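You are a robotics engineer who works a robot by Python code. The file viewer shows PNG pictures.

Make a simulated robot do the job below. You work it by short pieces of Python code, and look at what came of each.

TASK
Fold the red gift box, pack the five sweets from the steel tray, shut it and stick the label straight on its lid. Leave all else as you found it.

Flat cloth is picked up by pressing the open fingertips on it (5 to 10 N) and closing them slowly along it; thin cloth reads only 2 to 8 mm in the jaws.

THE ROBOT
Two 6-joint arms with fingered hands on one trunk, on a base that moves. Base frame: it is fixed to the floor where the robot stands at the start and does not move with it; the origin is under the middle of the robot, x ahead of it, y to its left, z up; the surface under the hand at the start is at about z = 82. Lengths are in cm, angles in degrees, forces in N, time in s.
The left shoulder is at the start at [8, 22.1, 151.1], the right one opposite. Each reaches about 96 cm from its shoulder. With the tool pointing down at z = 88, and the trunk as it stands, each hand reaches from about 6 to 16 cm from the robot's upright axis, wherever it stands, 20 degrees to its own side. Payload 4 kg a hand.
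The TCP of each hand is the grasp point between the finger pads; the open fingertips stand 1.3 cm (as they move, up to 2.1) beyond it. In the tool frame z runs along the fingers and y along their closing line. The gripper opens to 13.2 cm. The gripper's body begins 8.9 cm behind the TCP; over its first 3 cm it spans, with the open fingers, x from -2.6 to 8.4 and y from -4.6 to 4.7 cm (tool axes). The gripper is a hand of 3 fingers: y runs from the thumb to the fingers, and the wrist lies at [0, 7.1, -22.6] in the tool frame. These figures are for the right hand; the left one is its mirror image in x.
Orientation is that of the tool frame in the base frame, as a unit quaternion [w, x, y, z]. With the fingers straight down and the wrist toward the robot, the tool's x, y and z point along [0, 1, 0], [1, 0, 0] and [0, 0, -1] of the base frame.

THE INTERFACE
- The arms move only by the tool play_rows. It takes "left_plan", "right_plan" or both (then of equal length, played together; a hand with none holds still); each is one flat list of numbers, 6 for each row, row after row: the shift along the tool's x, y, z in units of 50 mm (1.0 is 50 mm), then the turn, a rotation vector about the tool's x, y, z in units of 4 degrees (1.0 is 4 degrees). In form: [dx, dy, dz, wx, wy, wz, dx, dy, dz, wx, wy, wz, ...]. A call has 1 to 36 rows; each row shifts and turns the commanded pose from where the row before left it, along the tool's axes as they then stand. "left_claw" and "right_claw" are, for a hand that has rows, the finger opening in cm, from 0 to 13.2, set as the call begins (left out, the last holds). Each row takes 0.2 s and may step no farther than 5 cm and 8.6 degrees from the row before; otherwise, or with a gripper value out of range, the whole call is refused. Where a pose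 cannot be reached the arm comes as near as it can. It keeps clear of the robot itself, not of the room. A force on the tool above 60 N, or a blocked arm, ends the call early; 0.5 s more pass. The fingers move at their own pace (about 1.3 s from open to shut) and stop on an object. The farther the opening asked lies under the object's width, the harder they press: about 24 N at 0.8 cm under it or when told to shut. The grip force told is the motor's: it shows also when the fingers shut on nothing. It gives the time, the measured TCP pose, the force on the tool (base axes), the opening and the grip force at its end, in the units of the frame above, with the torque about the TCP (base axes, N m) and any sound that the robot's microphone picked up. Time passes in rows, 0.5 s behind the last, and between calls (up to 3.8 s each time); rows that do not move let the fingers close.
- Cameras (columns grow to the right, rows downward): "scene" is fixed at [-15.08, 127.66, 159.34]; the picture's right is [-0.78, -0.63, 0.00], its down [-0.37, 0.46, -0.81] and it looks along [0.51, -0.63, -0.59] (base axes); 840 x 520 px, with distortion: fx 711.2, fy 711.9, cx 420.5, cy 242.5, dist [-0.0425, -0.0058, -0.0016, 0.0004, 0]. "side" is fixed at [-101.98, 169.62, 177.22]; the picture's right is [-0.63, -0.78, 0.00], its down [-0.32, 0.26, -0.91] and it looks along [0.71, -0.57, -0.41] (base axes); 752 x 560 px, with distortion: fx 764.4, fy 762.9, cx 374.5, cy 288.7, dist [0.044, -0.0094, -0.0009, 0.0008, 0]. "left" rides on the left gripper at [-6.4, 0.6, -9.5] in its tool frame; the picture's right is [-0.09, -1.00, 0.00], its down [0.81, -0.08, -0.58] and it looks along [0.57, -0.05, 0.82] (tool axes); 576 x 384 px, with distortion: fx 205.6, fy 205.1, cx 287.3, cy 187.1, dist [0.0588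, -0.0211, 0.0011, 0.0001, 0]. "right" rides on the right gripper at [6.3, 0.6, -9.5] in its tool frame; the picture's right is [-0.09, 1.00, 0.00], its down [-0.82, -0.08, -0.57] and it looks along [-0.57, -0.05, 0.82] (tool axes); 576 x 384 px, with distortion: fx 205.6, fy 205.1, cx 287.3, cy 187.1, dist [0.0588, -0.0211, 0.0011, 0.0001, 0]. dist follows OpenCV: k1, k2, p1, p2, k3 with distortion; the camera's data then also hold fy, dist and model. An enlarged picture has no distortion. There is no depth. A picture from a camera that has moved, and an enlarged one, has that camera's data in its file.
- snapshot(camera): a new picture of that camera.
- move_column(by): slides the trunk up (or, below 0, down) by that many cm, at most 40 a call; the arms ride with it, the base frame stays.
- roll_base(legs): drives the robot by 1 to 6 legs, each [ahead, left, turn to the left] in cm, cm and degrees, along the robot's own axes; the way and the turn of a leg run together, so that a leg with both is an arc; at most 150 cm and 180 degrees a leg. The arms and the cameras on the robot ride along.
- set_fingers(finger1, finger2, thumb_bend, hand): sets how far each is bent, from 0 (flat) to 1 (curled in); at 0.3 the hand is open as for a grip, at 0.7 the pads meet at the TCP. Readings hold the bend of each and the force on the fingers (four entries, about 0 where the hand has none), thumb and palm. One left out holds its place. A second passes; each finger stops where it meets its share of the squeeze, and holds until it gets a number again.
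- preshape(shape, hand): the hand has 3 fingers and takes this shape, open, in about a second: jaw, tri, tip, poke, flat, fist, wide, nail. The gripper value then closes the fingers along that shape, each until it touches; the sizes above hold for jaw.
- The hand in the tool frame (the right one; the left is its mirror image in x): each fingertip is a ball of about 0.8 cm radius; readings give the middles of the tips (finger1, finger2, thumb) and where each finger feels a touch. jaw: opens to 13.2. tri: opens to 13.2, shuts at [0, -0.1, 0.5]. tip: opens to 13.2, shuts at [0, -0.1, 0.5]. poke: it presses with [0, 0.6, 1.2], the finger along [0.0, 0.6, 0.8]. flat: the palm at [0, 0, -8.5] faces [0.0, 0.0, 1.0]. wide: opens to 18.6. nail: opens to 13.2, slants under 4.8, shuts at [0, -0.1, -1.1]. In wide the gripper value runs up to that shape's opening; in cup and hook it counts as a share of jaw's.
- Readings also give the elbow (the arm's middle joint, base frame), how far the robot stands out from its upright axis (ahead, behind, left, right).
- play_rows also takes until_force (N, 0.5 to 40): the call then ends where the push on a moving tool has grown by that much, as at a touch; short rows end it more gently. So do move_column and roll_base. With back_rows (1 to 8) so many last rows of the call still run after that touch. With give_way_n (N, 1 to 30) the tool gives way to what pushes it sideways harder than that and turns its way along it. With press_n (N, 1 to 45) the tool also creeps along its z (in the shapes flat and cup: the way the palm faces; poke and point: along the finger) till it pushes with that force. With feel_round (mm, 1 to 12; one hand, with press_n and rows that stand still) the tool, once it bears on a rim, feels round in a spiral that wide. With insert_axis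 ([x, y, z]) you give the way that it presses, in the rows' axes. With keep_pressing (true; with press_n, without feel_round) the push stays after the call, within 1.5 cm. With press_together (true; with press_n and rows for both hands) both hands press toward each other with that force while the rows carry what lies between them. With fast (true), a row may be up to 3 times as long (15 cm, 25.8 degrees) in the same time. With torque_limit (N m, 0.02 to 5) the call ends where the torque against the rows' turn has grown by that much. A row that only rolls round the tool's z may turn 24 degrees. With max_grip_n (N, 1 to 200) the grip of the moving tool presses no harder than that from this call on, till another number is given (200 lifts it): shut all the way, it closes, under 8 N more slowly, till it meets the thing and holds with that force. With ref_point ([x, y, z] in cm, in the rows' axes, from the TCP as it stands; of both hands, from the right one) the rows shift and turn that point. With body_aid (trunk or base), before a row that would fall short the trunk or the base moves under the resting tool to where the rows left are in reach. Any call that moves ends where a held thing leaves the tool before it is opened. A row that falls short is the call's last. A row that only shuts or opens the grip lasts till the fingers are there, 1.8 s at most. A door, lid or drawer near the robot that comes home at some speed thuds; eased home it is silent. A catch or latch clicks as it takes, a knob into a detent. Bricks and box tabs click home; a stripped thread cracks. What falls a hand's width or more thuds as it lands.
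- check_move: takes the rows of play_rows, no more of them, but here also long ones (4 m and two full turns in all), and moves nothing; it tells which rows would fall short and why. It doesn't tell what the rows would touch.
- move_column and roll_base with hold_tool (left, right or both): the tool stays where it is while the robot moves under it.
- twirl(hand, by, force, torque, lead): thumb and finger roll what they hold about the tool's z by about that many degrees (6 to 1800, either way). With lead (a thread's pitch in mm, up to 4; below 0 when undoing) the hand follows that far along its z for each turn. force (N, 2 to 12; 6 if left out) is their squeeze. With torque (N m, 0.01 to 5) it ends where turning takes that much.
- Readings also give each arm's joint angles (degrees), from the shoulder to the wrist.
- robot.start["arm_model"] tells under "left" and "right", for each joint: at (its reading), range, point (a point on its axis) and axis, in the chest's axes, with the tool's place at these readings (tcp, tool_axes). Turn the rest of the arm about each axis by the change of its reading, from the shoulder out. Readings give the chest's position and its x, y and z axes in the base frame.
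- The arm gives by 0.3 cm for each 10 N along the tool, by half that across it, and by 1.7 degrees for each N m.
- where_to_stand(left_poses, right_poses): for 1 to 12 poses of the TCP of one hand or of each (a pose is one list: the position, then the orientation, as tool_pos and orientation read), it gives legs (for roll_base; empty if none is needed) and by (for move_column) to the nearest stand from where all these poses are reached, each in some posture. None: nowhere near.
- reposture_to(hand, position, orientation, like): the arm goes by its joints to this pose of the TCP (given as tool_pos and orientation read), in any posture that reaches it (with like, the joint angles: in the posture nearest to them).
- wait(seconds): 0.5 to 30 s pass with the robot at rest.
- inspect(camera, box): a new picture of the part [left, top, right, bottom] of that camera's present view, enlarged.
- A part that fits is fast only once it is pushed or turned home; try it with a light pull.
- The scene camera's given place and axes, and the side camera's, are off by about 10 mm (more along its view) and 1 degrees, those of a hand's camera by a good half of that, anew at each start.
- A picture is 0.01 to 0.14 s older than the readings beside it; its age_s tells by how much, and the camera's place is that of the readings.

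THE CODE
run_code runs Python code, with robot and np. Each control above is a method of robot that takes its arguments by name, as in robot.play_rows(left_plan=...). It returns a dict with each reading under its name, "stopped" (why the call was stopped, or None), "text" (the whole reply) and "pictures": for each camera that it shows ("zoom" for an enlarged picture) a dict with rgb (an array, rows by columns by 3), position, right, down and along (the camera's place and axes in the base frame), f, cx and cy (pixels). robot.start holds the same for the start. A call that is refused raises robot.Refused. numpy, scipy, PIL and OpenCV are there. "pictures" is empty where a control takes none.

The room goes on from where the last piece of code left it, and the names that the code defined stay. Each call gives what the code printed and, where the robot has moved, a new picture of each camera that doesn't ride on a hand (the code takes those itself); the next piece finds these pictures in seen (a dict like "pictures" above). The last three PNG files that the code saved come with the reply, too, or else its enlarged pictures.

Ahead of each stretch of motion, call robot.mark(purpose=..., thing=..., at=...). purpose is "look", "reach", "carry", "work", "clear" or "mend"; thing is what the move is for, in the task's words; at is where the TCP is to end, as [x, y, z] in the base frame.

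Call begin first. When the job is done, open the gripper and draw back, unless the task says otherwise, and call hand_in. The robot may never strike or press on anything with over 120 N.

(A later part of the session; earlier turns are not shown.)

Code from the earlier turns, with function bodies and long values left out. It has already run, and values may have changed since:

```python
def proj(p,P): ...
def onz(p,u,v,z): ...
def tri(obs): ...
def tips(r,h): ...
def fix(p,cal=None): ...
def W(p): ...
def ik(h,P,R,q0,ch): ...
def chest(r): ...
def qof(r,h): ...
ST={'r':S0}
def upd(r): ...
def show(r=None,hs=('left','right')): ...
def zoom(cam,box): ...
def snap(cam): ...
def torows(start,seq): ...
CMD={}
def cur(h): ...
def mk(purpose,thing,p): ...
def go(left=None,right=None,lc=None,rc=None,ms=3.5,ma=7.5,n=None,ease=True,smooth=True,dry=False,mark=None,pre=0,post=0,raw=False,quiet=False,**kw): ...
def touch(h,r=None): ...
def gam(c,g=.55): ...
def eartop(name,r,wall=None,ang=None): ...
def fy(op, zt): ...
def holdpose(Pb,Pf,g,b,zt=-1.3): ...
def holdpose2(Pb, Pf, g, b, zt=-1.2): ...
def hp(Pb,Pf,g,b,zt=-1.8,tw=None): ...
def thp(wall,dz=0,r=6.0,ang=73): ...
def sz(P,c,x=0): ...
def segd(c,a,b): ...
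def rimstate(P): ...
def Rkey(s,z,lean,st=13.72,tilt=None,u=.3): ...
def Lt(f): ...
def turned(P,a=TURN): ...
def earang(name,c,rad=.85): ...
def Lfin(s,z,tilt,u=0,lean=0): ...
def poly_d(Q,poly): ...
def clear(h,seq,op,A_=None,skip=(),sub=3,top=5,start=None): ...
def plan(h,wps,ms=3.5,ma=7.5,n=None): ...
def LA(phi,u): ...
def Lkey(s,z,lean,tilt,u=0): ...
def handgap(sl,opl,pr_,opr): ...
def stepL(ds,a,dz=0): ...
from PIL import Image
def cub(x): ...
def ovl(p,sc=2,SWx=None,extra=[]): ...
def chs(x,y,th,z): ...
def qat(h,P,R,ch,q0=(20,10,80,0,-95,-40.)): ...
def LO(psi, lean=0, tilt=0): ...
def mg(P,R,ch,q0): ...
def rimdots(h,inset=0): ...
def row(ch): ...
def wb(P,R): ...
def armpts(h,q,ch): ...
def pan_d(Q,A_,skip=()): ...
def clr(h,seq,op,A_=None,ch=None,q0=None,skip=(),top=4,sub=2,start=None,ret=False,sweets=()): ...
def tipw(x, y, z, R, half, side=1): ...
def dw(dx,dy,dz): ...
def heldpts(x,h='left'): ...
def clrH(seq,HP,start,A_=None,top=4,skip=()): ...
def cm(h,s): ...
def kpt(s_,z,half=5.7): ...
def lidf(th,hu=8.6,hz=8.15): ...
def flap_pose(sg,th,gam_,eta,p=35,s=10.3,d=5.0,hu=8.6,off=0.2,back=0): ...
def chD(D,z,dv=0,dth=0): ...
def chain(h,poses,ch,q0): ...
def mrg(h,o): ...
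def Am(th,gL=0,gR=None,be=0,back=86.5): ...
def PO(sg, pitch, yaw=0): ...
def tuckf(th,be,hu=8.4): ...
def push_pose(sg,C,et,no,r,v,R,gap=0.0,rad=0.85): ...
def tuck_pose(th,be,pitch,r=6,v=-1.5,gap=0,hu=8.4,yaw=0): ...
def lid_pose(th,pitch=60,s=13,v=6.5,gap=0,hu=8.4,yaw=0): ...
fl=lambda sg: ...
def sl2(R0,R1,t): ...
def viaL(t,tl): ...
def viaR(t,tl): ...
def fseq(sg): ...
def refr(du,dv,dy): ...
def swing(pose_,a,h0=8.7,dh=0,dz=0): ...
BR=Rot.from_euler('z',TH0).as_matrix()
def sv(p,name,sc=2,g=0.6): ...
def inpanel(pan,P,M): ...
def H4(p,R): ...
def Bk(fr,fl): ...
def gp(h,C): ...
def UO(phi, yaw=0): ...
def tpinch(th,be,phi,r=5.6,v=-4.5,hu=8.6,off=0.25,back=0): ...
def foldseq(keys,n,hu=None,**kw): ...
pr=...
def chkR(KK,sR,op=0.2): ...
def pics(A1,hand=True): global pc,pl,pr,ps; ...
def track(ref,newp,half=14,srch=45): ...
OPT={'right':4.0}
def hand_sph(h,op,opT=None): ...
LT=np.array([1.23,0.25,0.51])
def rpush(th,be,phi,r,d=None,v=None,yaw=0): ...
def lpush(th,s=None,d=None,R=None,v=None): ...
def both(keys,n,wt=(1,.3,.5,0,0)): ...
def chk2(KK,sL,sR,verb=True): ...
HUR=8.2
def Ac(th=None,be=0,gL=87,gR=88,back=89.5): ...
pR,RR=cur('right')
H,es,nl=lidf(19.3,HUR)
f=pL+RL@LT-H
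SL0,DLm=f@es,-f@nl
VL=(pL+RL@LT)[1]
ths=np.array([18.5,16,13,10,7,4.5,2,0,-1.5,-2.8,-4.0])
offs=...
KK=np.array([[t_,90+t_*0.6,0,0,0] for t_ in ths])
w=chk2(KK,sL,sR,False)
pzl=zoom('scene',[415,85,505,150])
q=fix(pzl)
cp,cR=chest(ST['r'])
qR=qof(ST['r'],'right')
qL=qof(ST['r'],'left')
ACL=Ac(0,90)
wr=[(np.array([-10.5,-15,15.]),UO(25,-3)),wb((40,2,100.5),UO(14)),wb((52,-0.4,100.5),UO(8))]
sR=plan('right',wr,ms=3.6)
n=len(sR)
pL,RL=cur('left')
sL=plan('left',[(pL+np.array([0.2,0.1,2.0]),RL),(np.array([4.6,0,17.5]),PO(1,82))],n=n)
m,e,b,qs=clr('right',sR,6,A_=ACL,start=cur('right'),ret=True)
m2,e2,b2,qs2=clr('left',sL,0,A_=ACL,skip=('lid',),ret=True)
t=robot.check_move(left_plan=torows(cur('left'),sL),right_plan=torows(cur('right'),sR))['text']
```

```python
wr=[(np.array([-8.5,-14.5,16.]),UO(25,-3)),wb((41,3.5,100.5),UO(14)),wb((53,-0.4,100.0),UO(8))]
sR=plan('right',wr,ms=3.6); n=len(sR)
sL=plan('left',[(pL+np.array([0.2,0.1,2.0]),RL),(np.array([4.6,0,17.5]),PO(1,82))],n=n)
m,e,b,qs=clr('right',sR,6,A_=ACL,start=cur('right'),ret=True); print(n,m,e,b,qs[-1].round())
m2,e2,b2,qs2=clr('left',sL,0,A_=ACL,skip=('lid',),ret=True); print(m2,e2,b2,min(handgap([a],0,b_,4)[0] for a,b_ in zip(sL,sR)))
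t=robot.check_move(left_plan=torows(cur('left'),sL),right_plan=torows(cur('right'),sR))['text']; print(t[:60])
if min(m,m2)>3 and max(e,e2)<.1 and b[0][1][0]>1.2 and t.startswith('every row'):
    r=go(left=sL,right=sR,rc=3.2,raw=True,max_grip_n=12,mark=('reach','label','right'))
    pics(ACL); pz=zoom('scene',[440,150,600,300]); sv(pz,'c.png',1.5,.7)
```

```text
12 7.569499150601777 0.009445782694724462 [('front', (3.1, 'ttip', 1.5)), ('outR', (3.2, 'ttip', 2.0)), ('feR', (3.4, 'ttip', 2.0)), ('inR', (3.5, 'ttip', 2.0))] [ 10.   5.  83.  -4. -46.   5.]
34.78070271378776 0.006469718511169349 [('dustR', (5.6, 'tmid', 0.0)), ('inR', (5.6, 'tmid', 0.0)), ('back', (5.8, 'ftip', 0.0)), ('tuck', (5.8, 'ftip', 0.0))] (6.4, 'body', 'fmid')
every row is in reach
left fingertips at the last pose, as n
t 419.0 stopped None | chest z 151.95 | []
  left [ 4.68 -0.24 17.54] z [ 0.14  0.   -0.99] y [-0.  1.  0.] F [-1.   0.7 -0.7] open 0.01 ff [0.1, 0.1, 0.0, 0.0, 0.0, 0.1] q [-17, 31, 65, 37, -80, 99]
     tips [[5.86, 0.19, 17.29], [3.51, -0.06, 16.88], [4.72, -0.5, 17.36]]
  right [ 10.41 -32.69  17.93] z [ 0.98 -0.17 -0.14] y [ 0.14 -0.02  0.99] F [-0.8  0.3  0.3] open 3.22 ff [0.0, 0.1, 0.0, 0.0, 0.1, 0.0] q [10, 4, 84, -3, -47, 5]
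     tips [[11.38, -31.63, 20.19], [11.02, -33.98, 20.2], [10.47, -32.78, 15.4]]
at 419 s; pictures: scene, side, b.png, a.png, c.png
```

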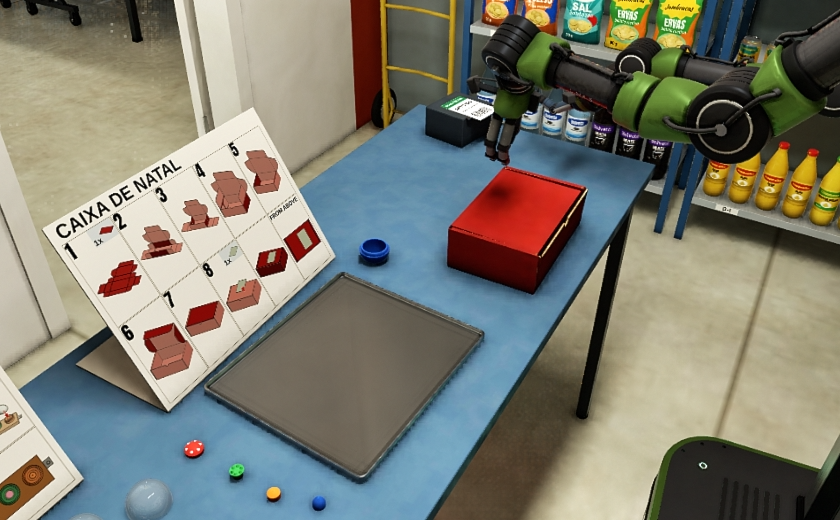

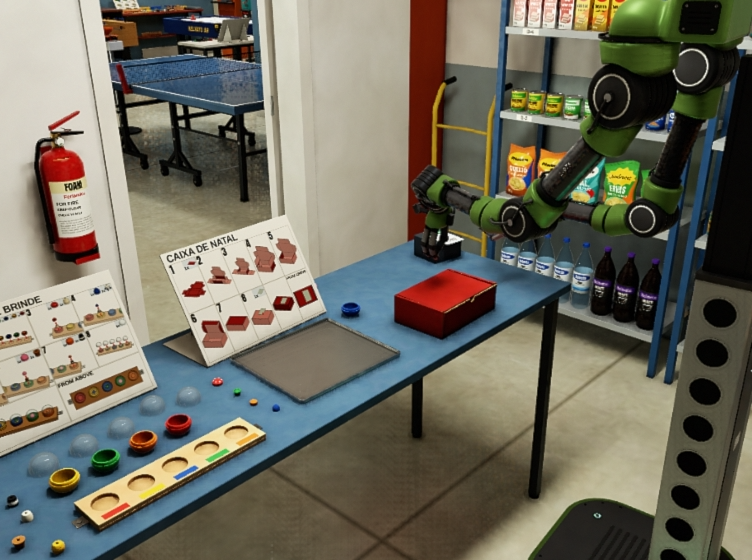

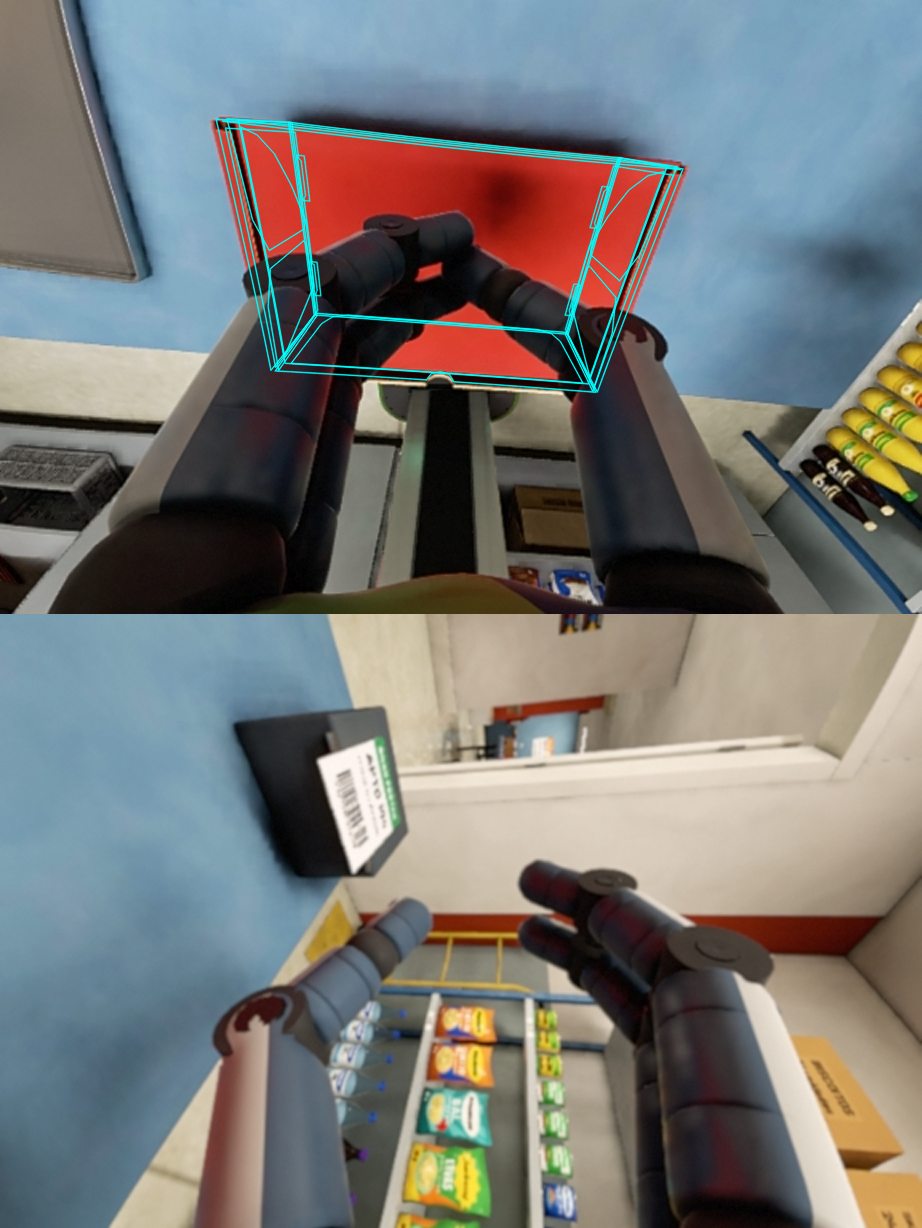

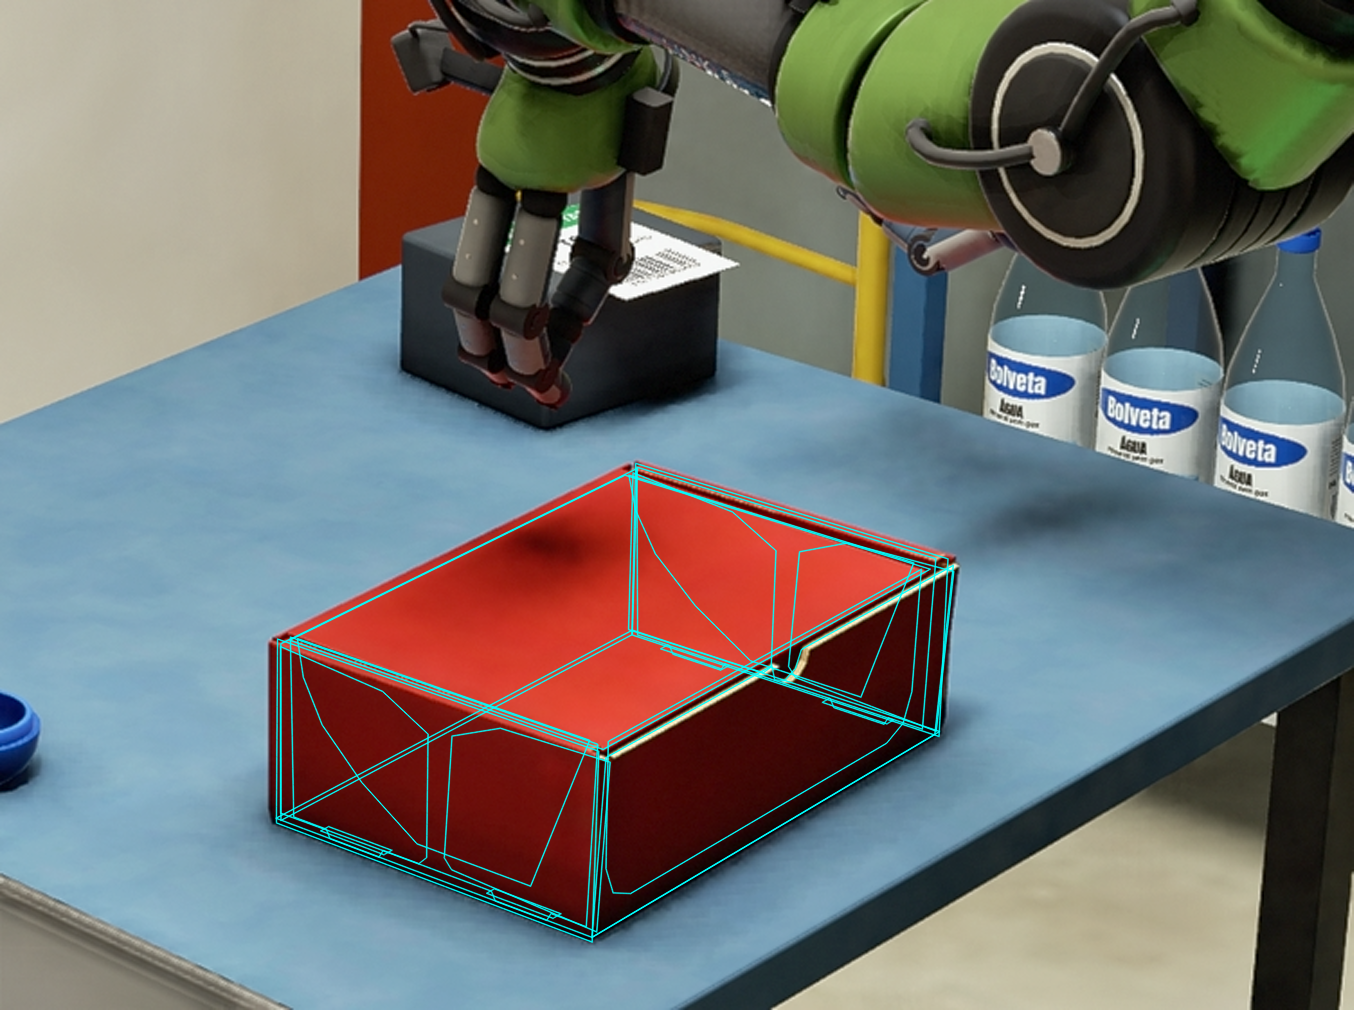

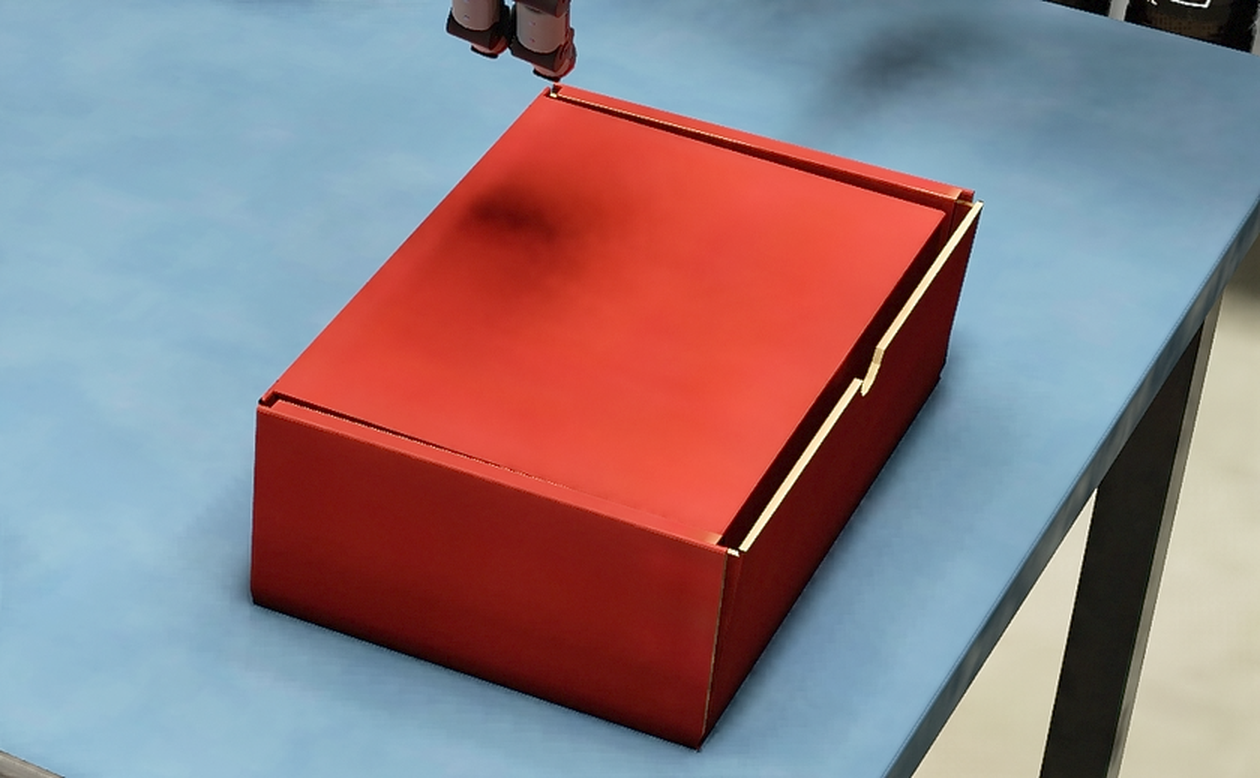

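```python
pzr=zoom('right',[170,55,280,175]); Image.fromarray(gam(pzr,.9)).resize((pzr['rgb'].shape[1]*2,pzr['rgb'].shape[0]*2),Image.LANCZOS).save('a.png')
LAB=np.array([[64.33,3.42,89.47],[64.29,-4.18,89.47],[75.72,-4.3,89.47],[75.75,3.33,89.47]])
print(pzr['rgb'].shape,((proj(fix(pzr),LAB)+.5)*2-.5).round(0))
print(((proj(fix(pr),LAB)+.5)*1.6-.5).round(0))
mk('reach','label',cur('right')[0]-np.array([0,0,9]))
r=upd(robot.move_column(by=-9,hold_tool='left')); CMD.clear(); show(r); print(r['right_tool_pos'])
pzr2=zoom('right',[200,40,350,190]); Image.fromarray(gam(pzr2,.9)).resize((pzr2['rgb'].shape[1]*2,pzr2['rgb'].shape[0]*2),Image.LANCZOS).save('b.png')
print(((proj(fix(pzr2),LAB)+.5)*2-.5).round(0))
```

```text
(384, 576, 3) [[405. 212.]
 [541. 667.]
 [727. 459.]
 [660. 116.]]
[[317. 141.]
 [353. 255.]
 [399. 204.]
 [381. 118.]]
t 421.1 stopped None | chest z 142.94 | []
  left [ 4.73 -0.1  17.64] z [ 0.14  0.   -0.99] y [-0.  1.  0.] F [-0.4 -0.7  0.3] open 0.01 ff [0.1, 0.1, 0.0, 0.1, 0.0, 0.0] q [-17, 33, 77, 37, -92, 107]
     tips [[5.9, 0.32, 17.39], [3.55, 0.07, 16.98], [4.76, -0.36, 17.46]]
  right [ 10.33 -32.56   9.14] z [ 0.98 -0.16 -0.14] y [ 0.14 -0.02  0.99] F [ 0.  -0.4 -0.9] open 3.22 ff [0.1, 0.0, 0.1, 0.0, 0.0, 0.0] q [10, 4, 84, -3, -47, 5]
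     tips [[11.29, -31.49, 11.4], [10.94, -33.85, 11.41], [10.39, -32.65, 6.61]]
[53.16, -0.48, 91.08]
[[643. 211.]
 [673. 603.]
 [717. 431.]
 [704. 141.]]
at 421 s; pictures: scene, side, a.png, b.png
```

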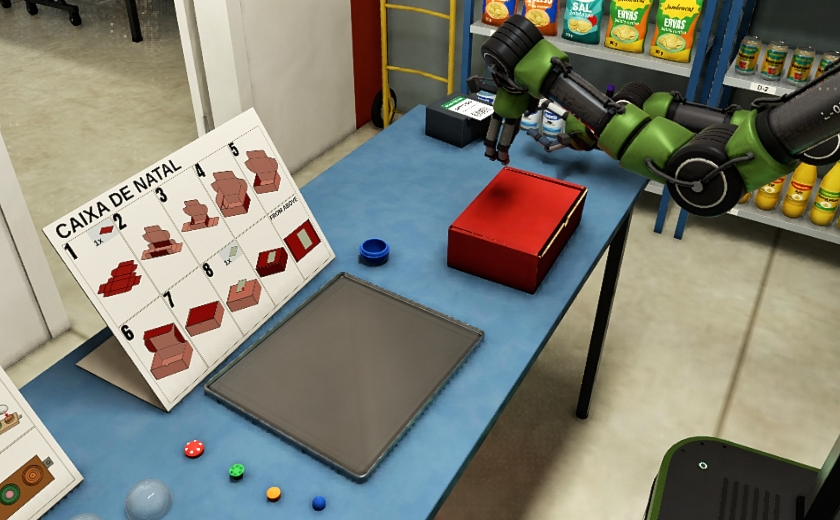

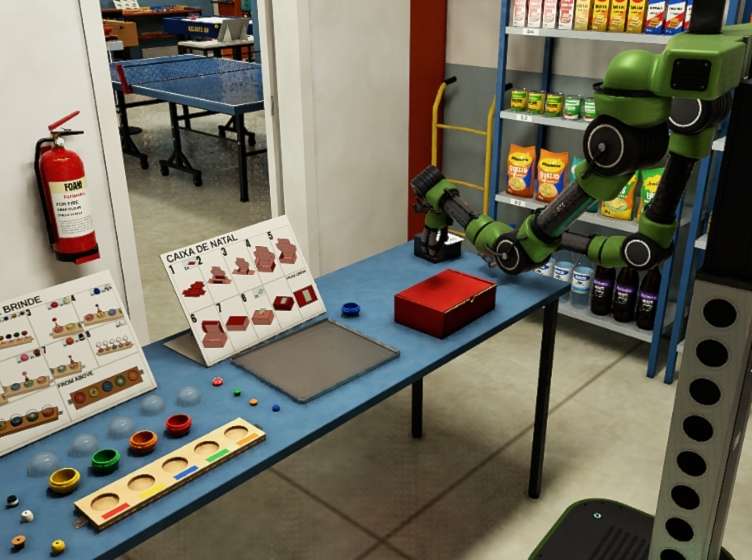

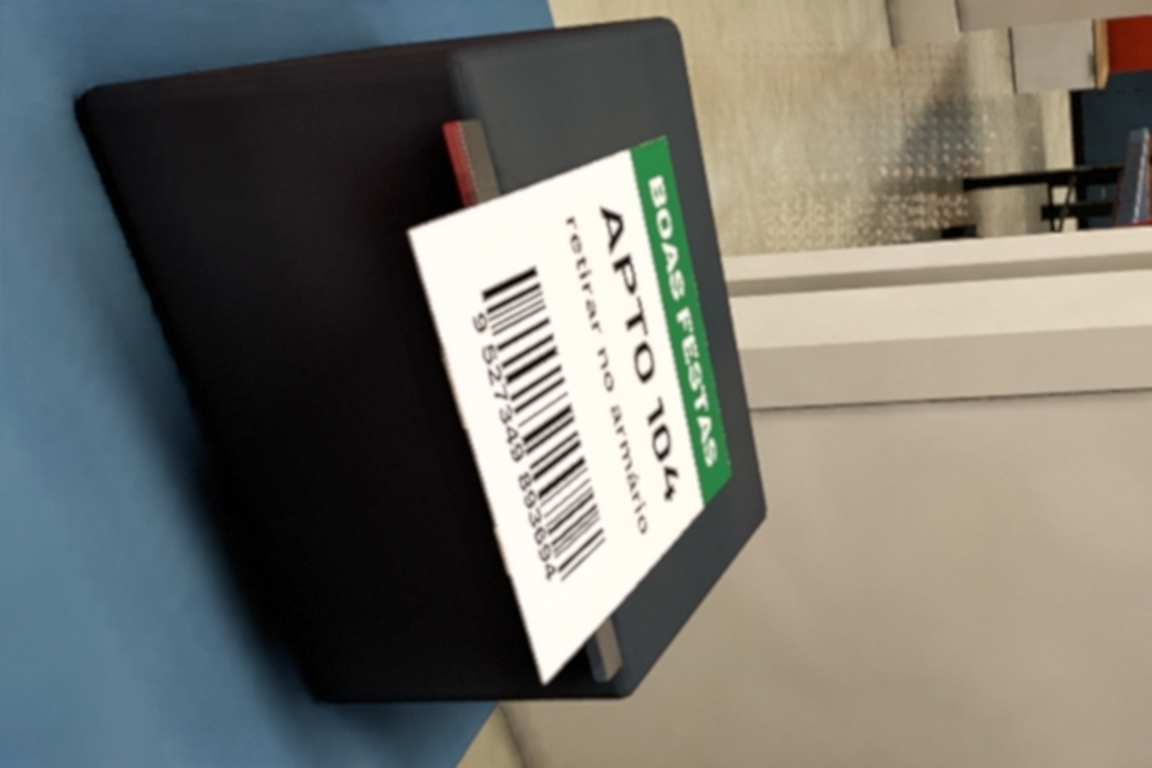

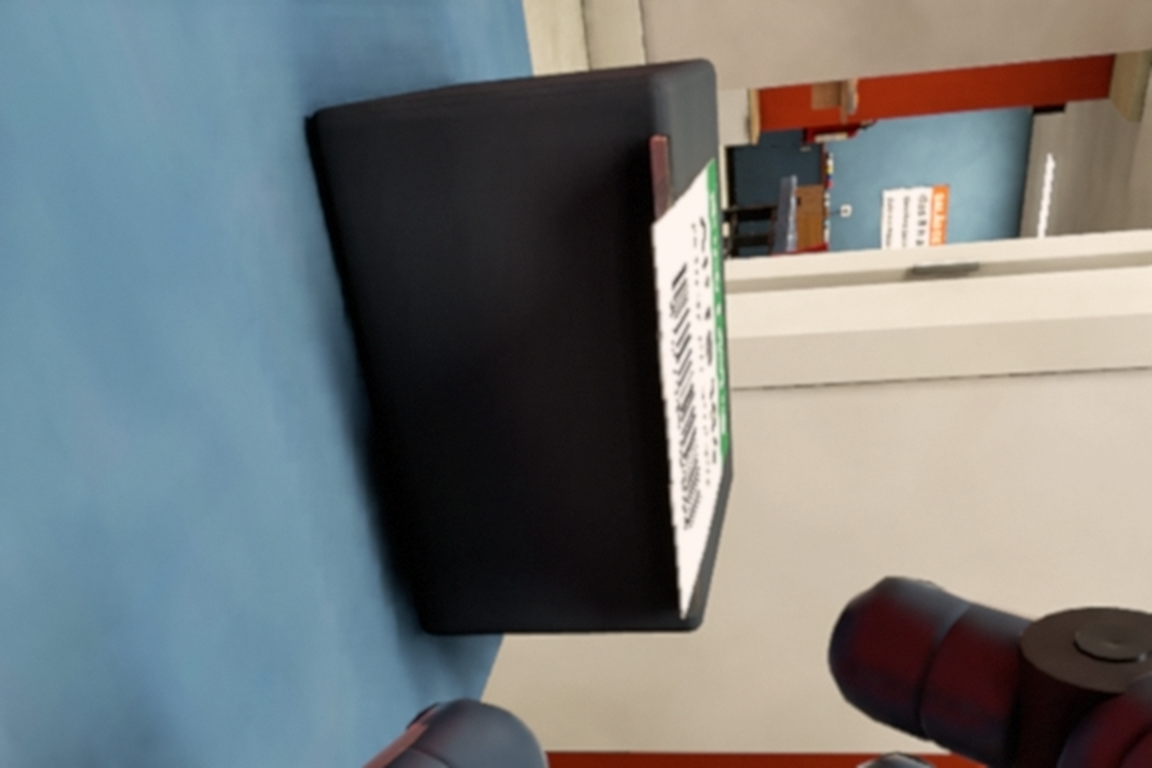

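```python
f2=lambda x,y:((x+.5)/2-.5,(y+.5)/2-.5)
for a,b in [((408,231),(653,226)),((543,685),(683,618)),((731,477),(727,448)),((665,137),(714,160)),((459,121),(664,137))]:
    try: print(tri([(fix(pzr),*f2(*a)),(fix(pzr2),*f2(*b))]))
    except Exception as e: print(e); break
```

```text
(array([63.85542575,  3.23182304, 89.69523635]), [0.01, 0.01])
(array([63.6654875 , -4.21922307, 89.75962923]), [0.0, 0.0])
(array([74.77861135, -4.46741028, 89.84048589]), [0.03, 0.03])
(array([74.9260074 ,  2.99114823, 89.79366537]), [0.02, 0.02])
(array([66.3500479 ,  4.34853399, 89.6594    ]), [0.02, 0.02])
at 421 s; pictures: none, as the robot has not moved
```

```python
PK=wb((65.1,-0.42,89.55),UO(5))
sR=plan('right',[wb((60.5,-0.42,89.75),UO(5)),PK],ms=2.2)
m,e,b,qs=clr('right',sR,3.2,A_=ACL,start=cur('right'),ret=True); print(len(sR),m,e,b,qs[-1].round())
t=robot.check_move(right_plan=torows(cur('right'),sR))['text']; print(t[:60])
if m>3 and e<.1 and b[0][1][0]>1.0 and t.startswith('every row'):
    r=go(right=sR,raw=True,post=1,mark=('reach','label','right'))
    print(r['right_tool_pos'],tips(r,'right').round(2))
    pr=snap('right'); sv(pr,'b.png',2,.9)
    pzl=zoom('scene',[415,85,535,165]); sv(pzl,'a.png',1.4,.8)
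    pz2=zoom('side',[405,215,495,280]); sv(pz2,'c.png',1.4,.8)
```

```text
8 28.351756823175613 0.004635468913238511 [('table', (1.7, 'tprox', 6.5)), ('outR', (10.3, 'cam', 0.0)), ('beR', (10.6, 'cam', 0.0)), ('inR', (10.9, 'cam', 0.0))] [ 11.  27.  48.  -5. -30.   6.]
every row is in reach
right fingertips at the last pose, as 
t 423.1 stopped None | chest z 142.88 | []
  right [ 22.03 -34.64   7.51] z [ 0.98 -0.16 -0.08] y [ 0.08 -0.01  1.  ] F [-0.5  0.3 -0.8] open 3.22 ff [0.0, 0.0, 0.1, 0.0, 0.0, 0.1] q [11, 26, 50, -4, -30, 5]
     tips [[22.86, -33.55, 9.81], [22.51, -35.91, 9.82], [22.23, -34.75, 4.99]]
[65.04, -0.59, 89.45] [[65.68  0.62 91.75]
 [65.73 -1.76 91.76]
 [65.26 -0.67 86.93]]
at 423 s; pictures: scene, side, b.png, a.png, c.png
```

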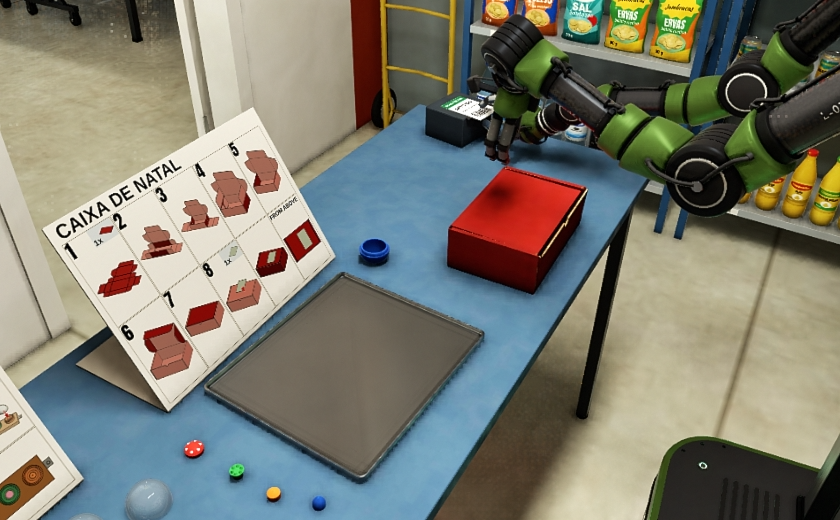

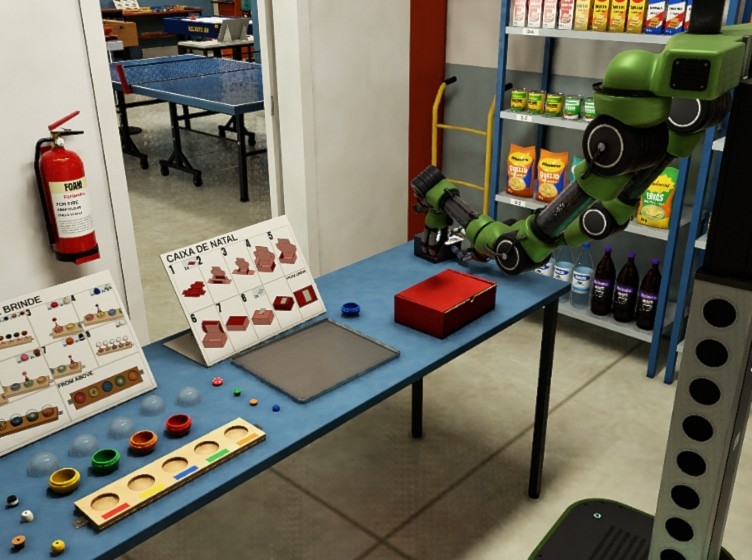

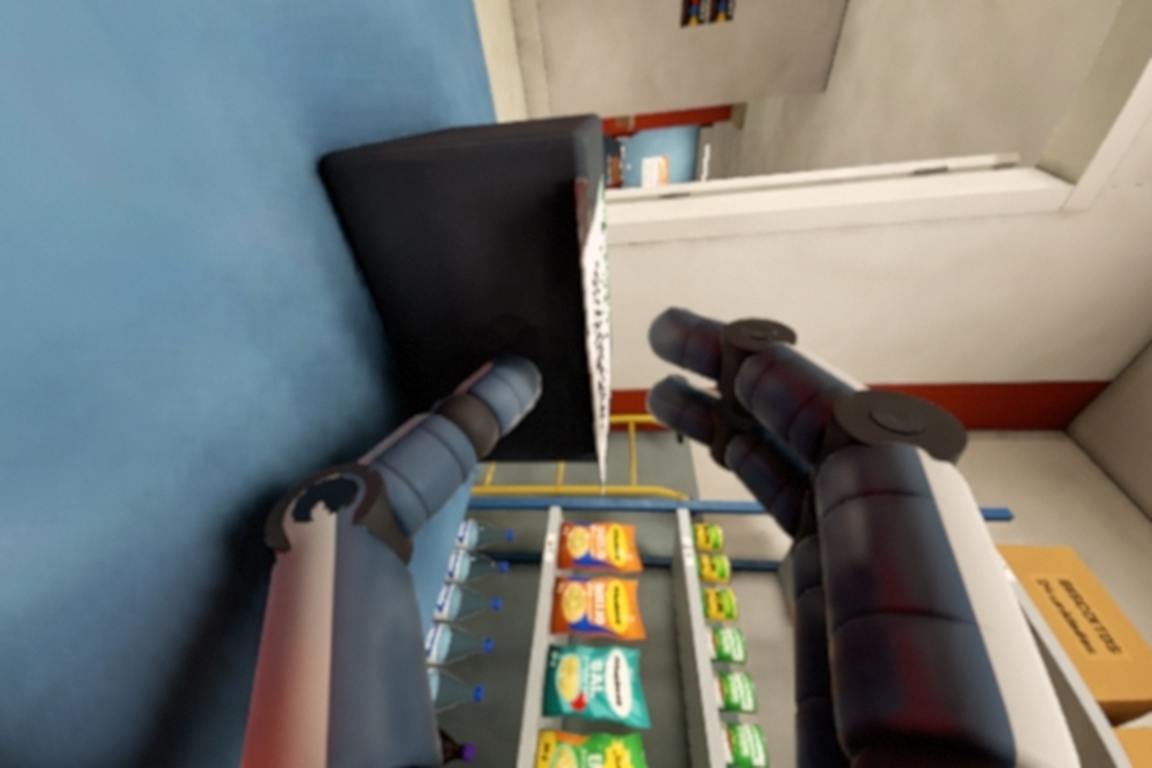

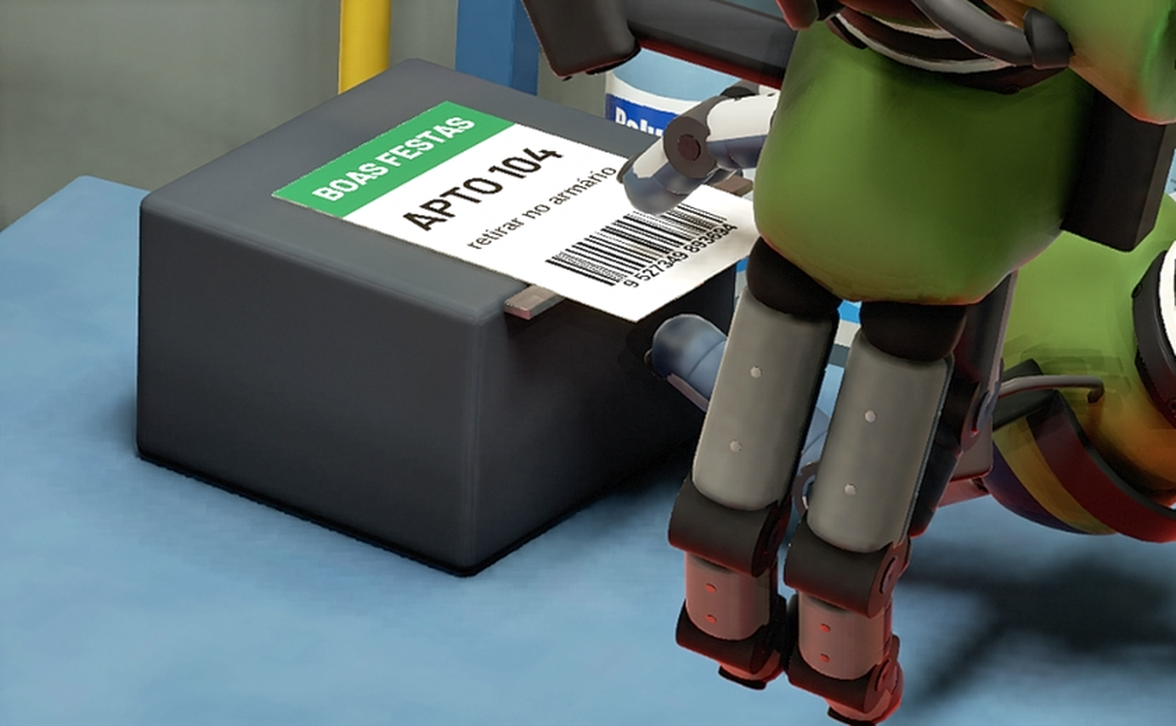

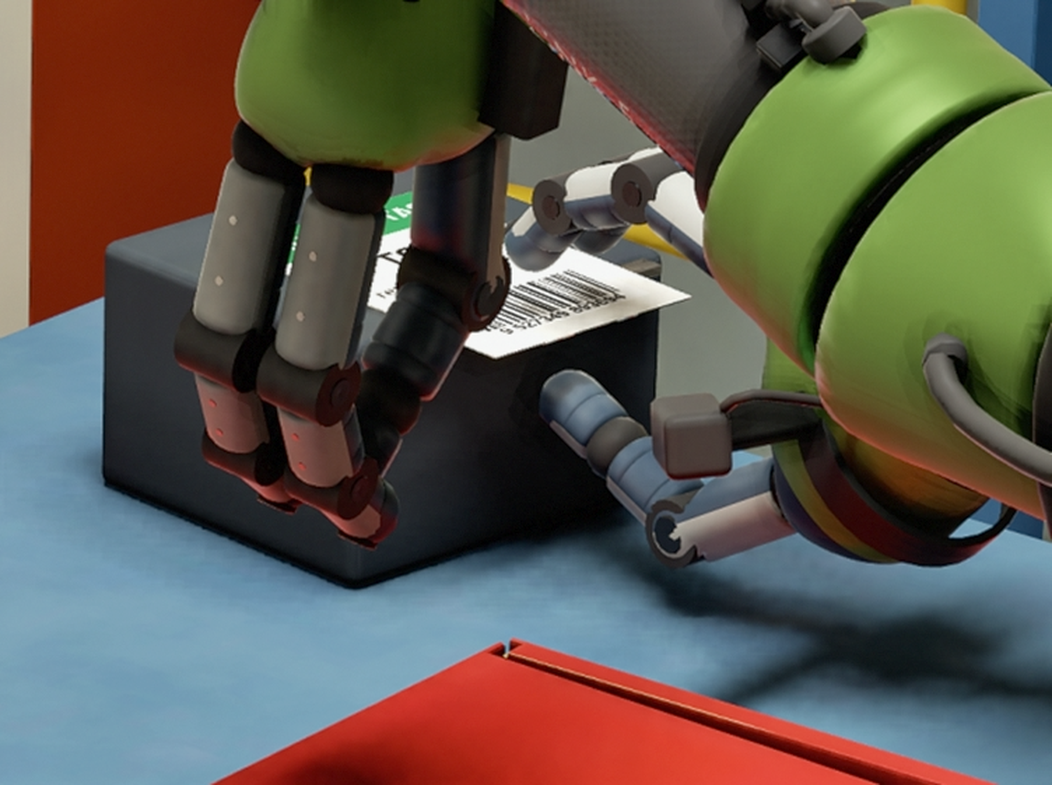

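```python
print(((proj(fix(pr),LAB)+.5)*2-.5).round(0), ((proj(fix(pr),tips(ST['r'],'right'))+.5)*2-.5).round(0))
XL=tri([(fix(pzr),*f2(408,231)),(fix(pzr2),*f2(653,226)),(fix(pr),*f2(582,265))]); XR=tri([(fix(pzr),*f2(543,685)),(fix(pzr2),*f2(683,618)),(fix(pr),*f2(603,488))]); print(XL,XR)
if 63.5<XL[0][0]<64.75:
    p0=cur('right')
    r=go(right=[p0]*6,rc=0,raw=True,max_grip_n=12,mark=('reach','label','right'))
    print(r['right_fingertips'],r['right_touch'] if 'right_touch' in r else None,r['right_wrist_torque'])
    pr=snap('right'); sv(pr,'b.png',2,.9)
    pzl=zoom('scene',[415,85,535,165]); sv(pzl,'a.png',1.4,.8)
    pz2=zoom('side',[405,215,495,280]); sv(pz2,'c.png',1.4,.8)
```

```text
[[583. 253.]
 [600. 486.]
 [608. 322.]
 [601. 167.]] [[676. 331.]
 [672. 398.]
 [511. 381.]]
(array([64.15844909,  3.19442744, 89.54265727]), [0.03, 0.11, 0.09]) (array([64.31191699, -4.49942846, 89.54550057]), [0.15, 0.14, 0.12])
t 425.6 stopped None | chest z 142.88 | []
  right [ 22.07 -34.56   7.55] z [ 0.98 -0.17 -0.09] y [ 0.09 -0.01  1.  ] F [1.3 0.5 1. ] open 0.0 ff [6.9, 4.6, 0.0, 0.0, 9.5, 0.0] q [11, 26, 50, -4, -30, 5]
     tips [[22.95, -33.51, 8.21], [22.41, -35.79, 8.15], [22.29, -34.63, 6.92]]
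[[1.18, 0.72, 0.63], [-1.16, 0.65, 0.49], [-0.04, -0.61, 0.28]] [[1.15, 0.23, 0.65], [-1.06, 0.15, 0.51], [-0.02, 0.13, 0.32]] [0.04, -0.06, 0.01]
at 426 s; pictures: scene, side, b.png, a.png, c.png
```

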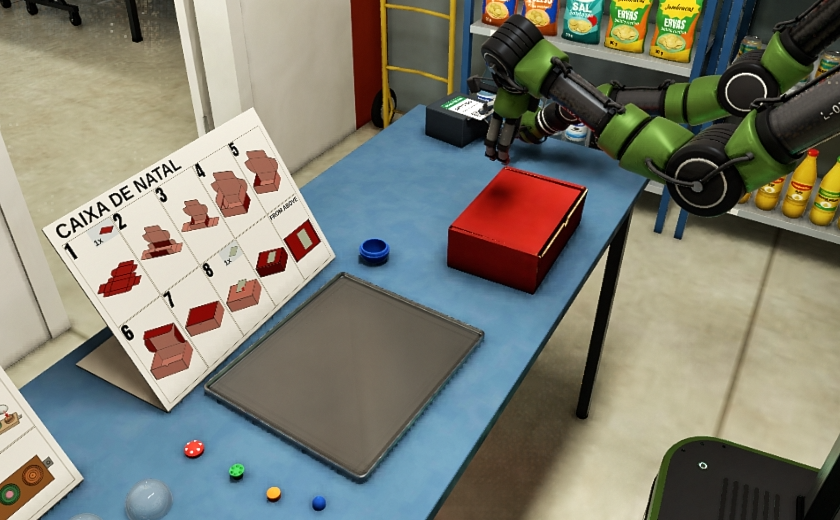

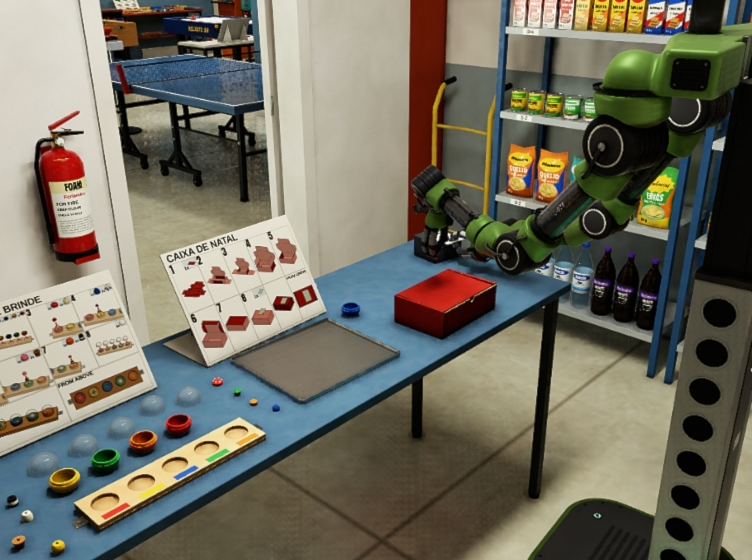

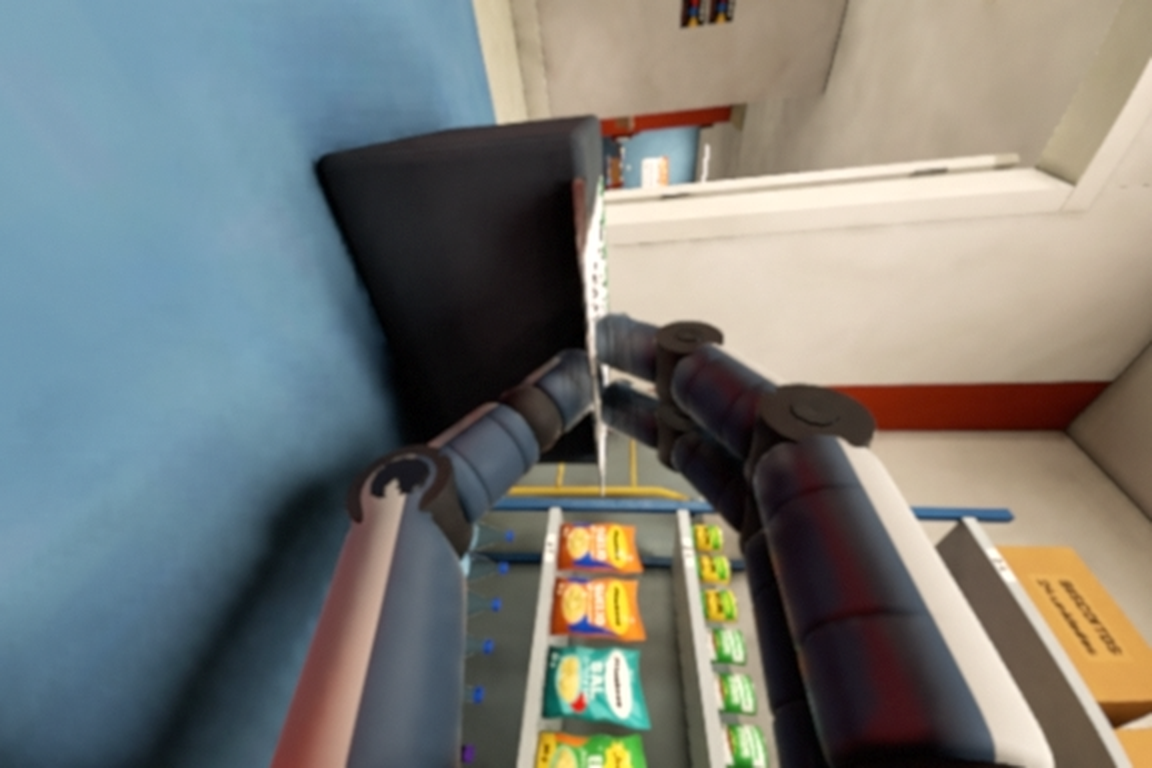

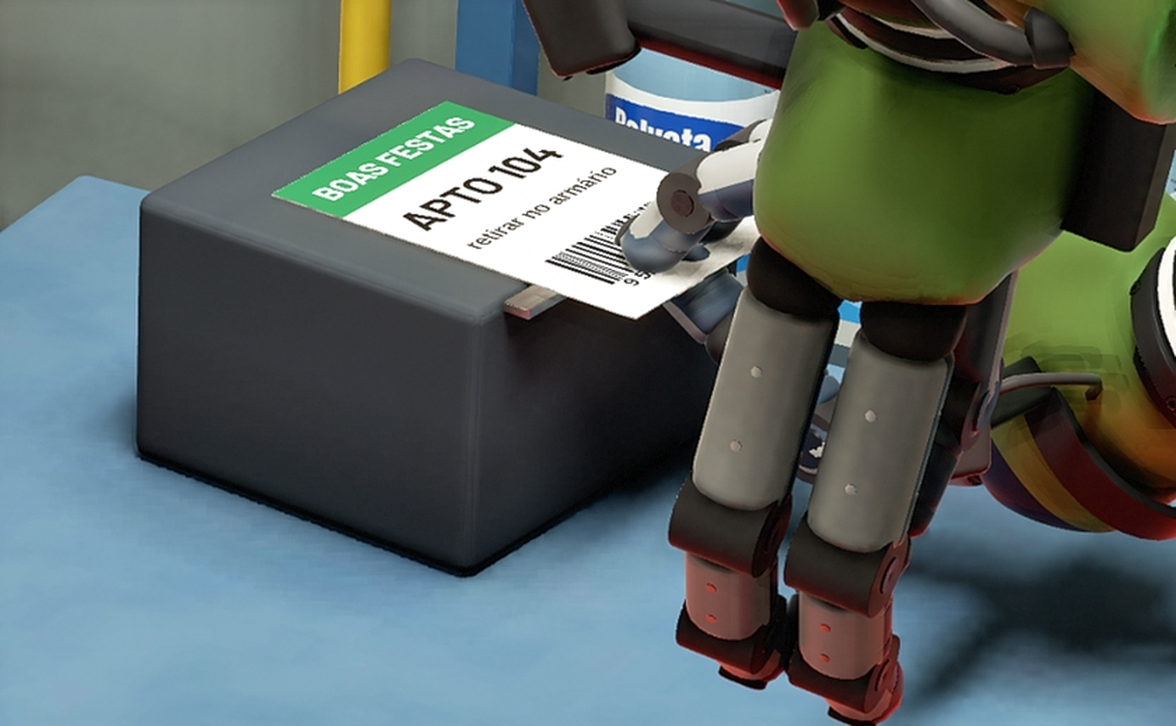

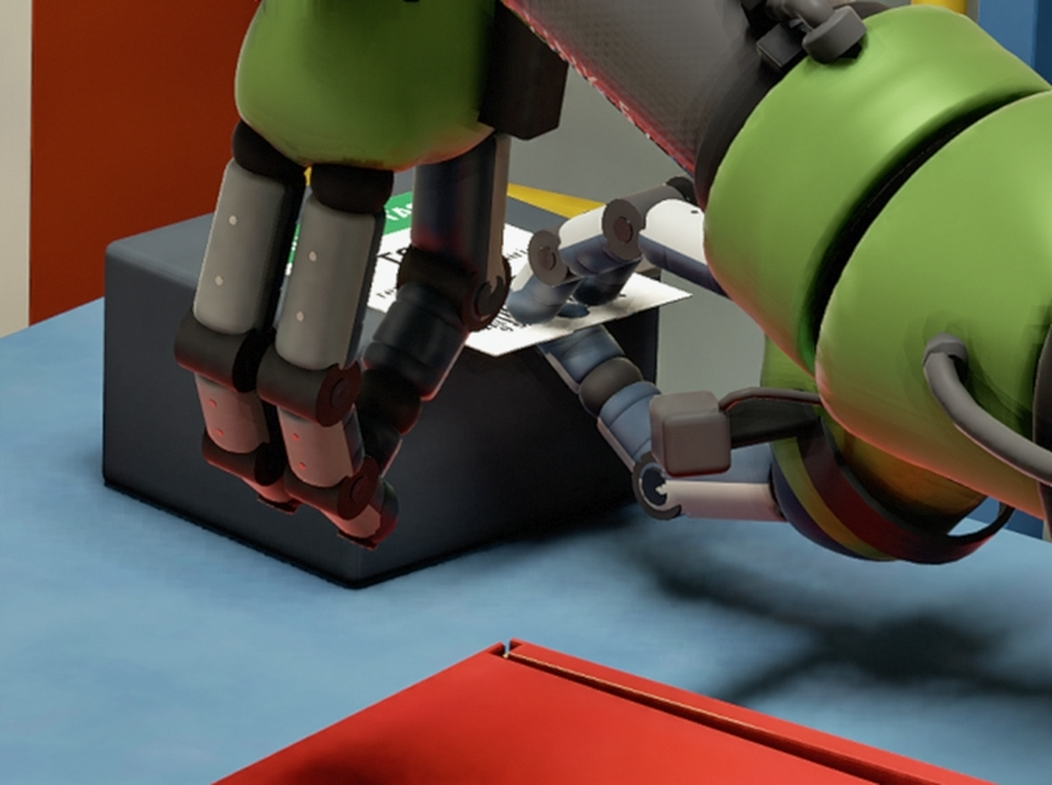

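```python
sR=plan('right',[wb((64.5,-0.42,90.7),UO(5)),wb((62.8,-0.42,93.5),UO(5))],ms=0.8)
print(len(sR),[W(s[0]).round(1).tolist() for s in sR])
r=go(right=sR,raw=True,until_force=8,mark=('carry','label','right'))
print(r['right_fingertips'],r['right_wrist_torque'])
pr=snap('right'); sv(pr,'b.png',2,.9)
pzl=zoom('scene',[415,75,535,155]); sv(pzl,'a.png',1.4,.8)
pz2=zoom('side',[405,205,495,270]); sv(pz2,'c.png',1.4,.8)
```

```text
8 [[64.9, -0.4, 89.9], [64.6, -0.4, 90.5], [64.3, -0.4, 91.1], [63.9, -0.4, 91.7], [63.5, -0.4, 92.3], [63.2, -0.4, 92.9], [62.9, -0.4, 93.3], [62.8, -0.4, 93.5]]
t 428.3 stopped None | chest z 142.88 | []
  right [ 19.54 -34.23  11.48] z [ 0.98 -0.17 -0.09] y [ 0.09 -0.01  1.  ] F [ 0.6  0.4 -0.8] open 0.0 ff [5.7, 5.6, 0.0, 0.0, 10.7, 0.0] q [11, 19, 67, -3, -41, 4]
     tips [[20.42, -33.18, 12.14], [19.81, -35.54, 12.11], [19.77, -34.28, 10.92]]
[[1.18, 0.72, 0.63], [-1.25, 0.67, 0.43], [-0.01, -0.54, 0.28]] [-0.01, 0.02, 0.03]
at 428 s; pictures: scene, side, b.png, a.png, c.png
```

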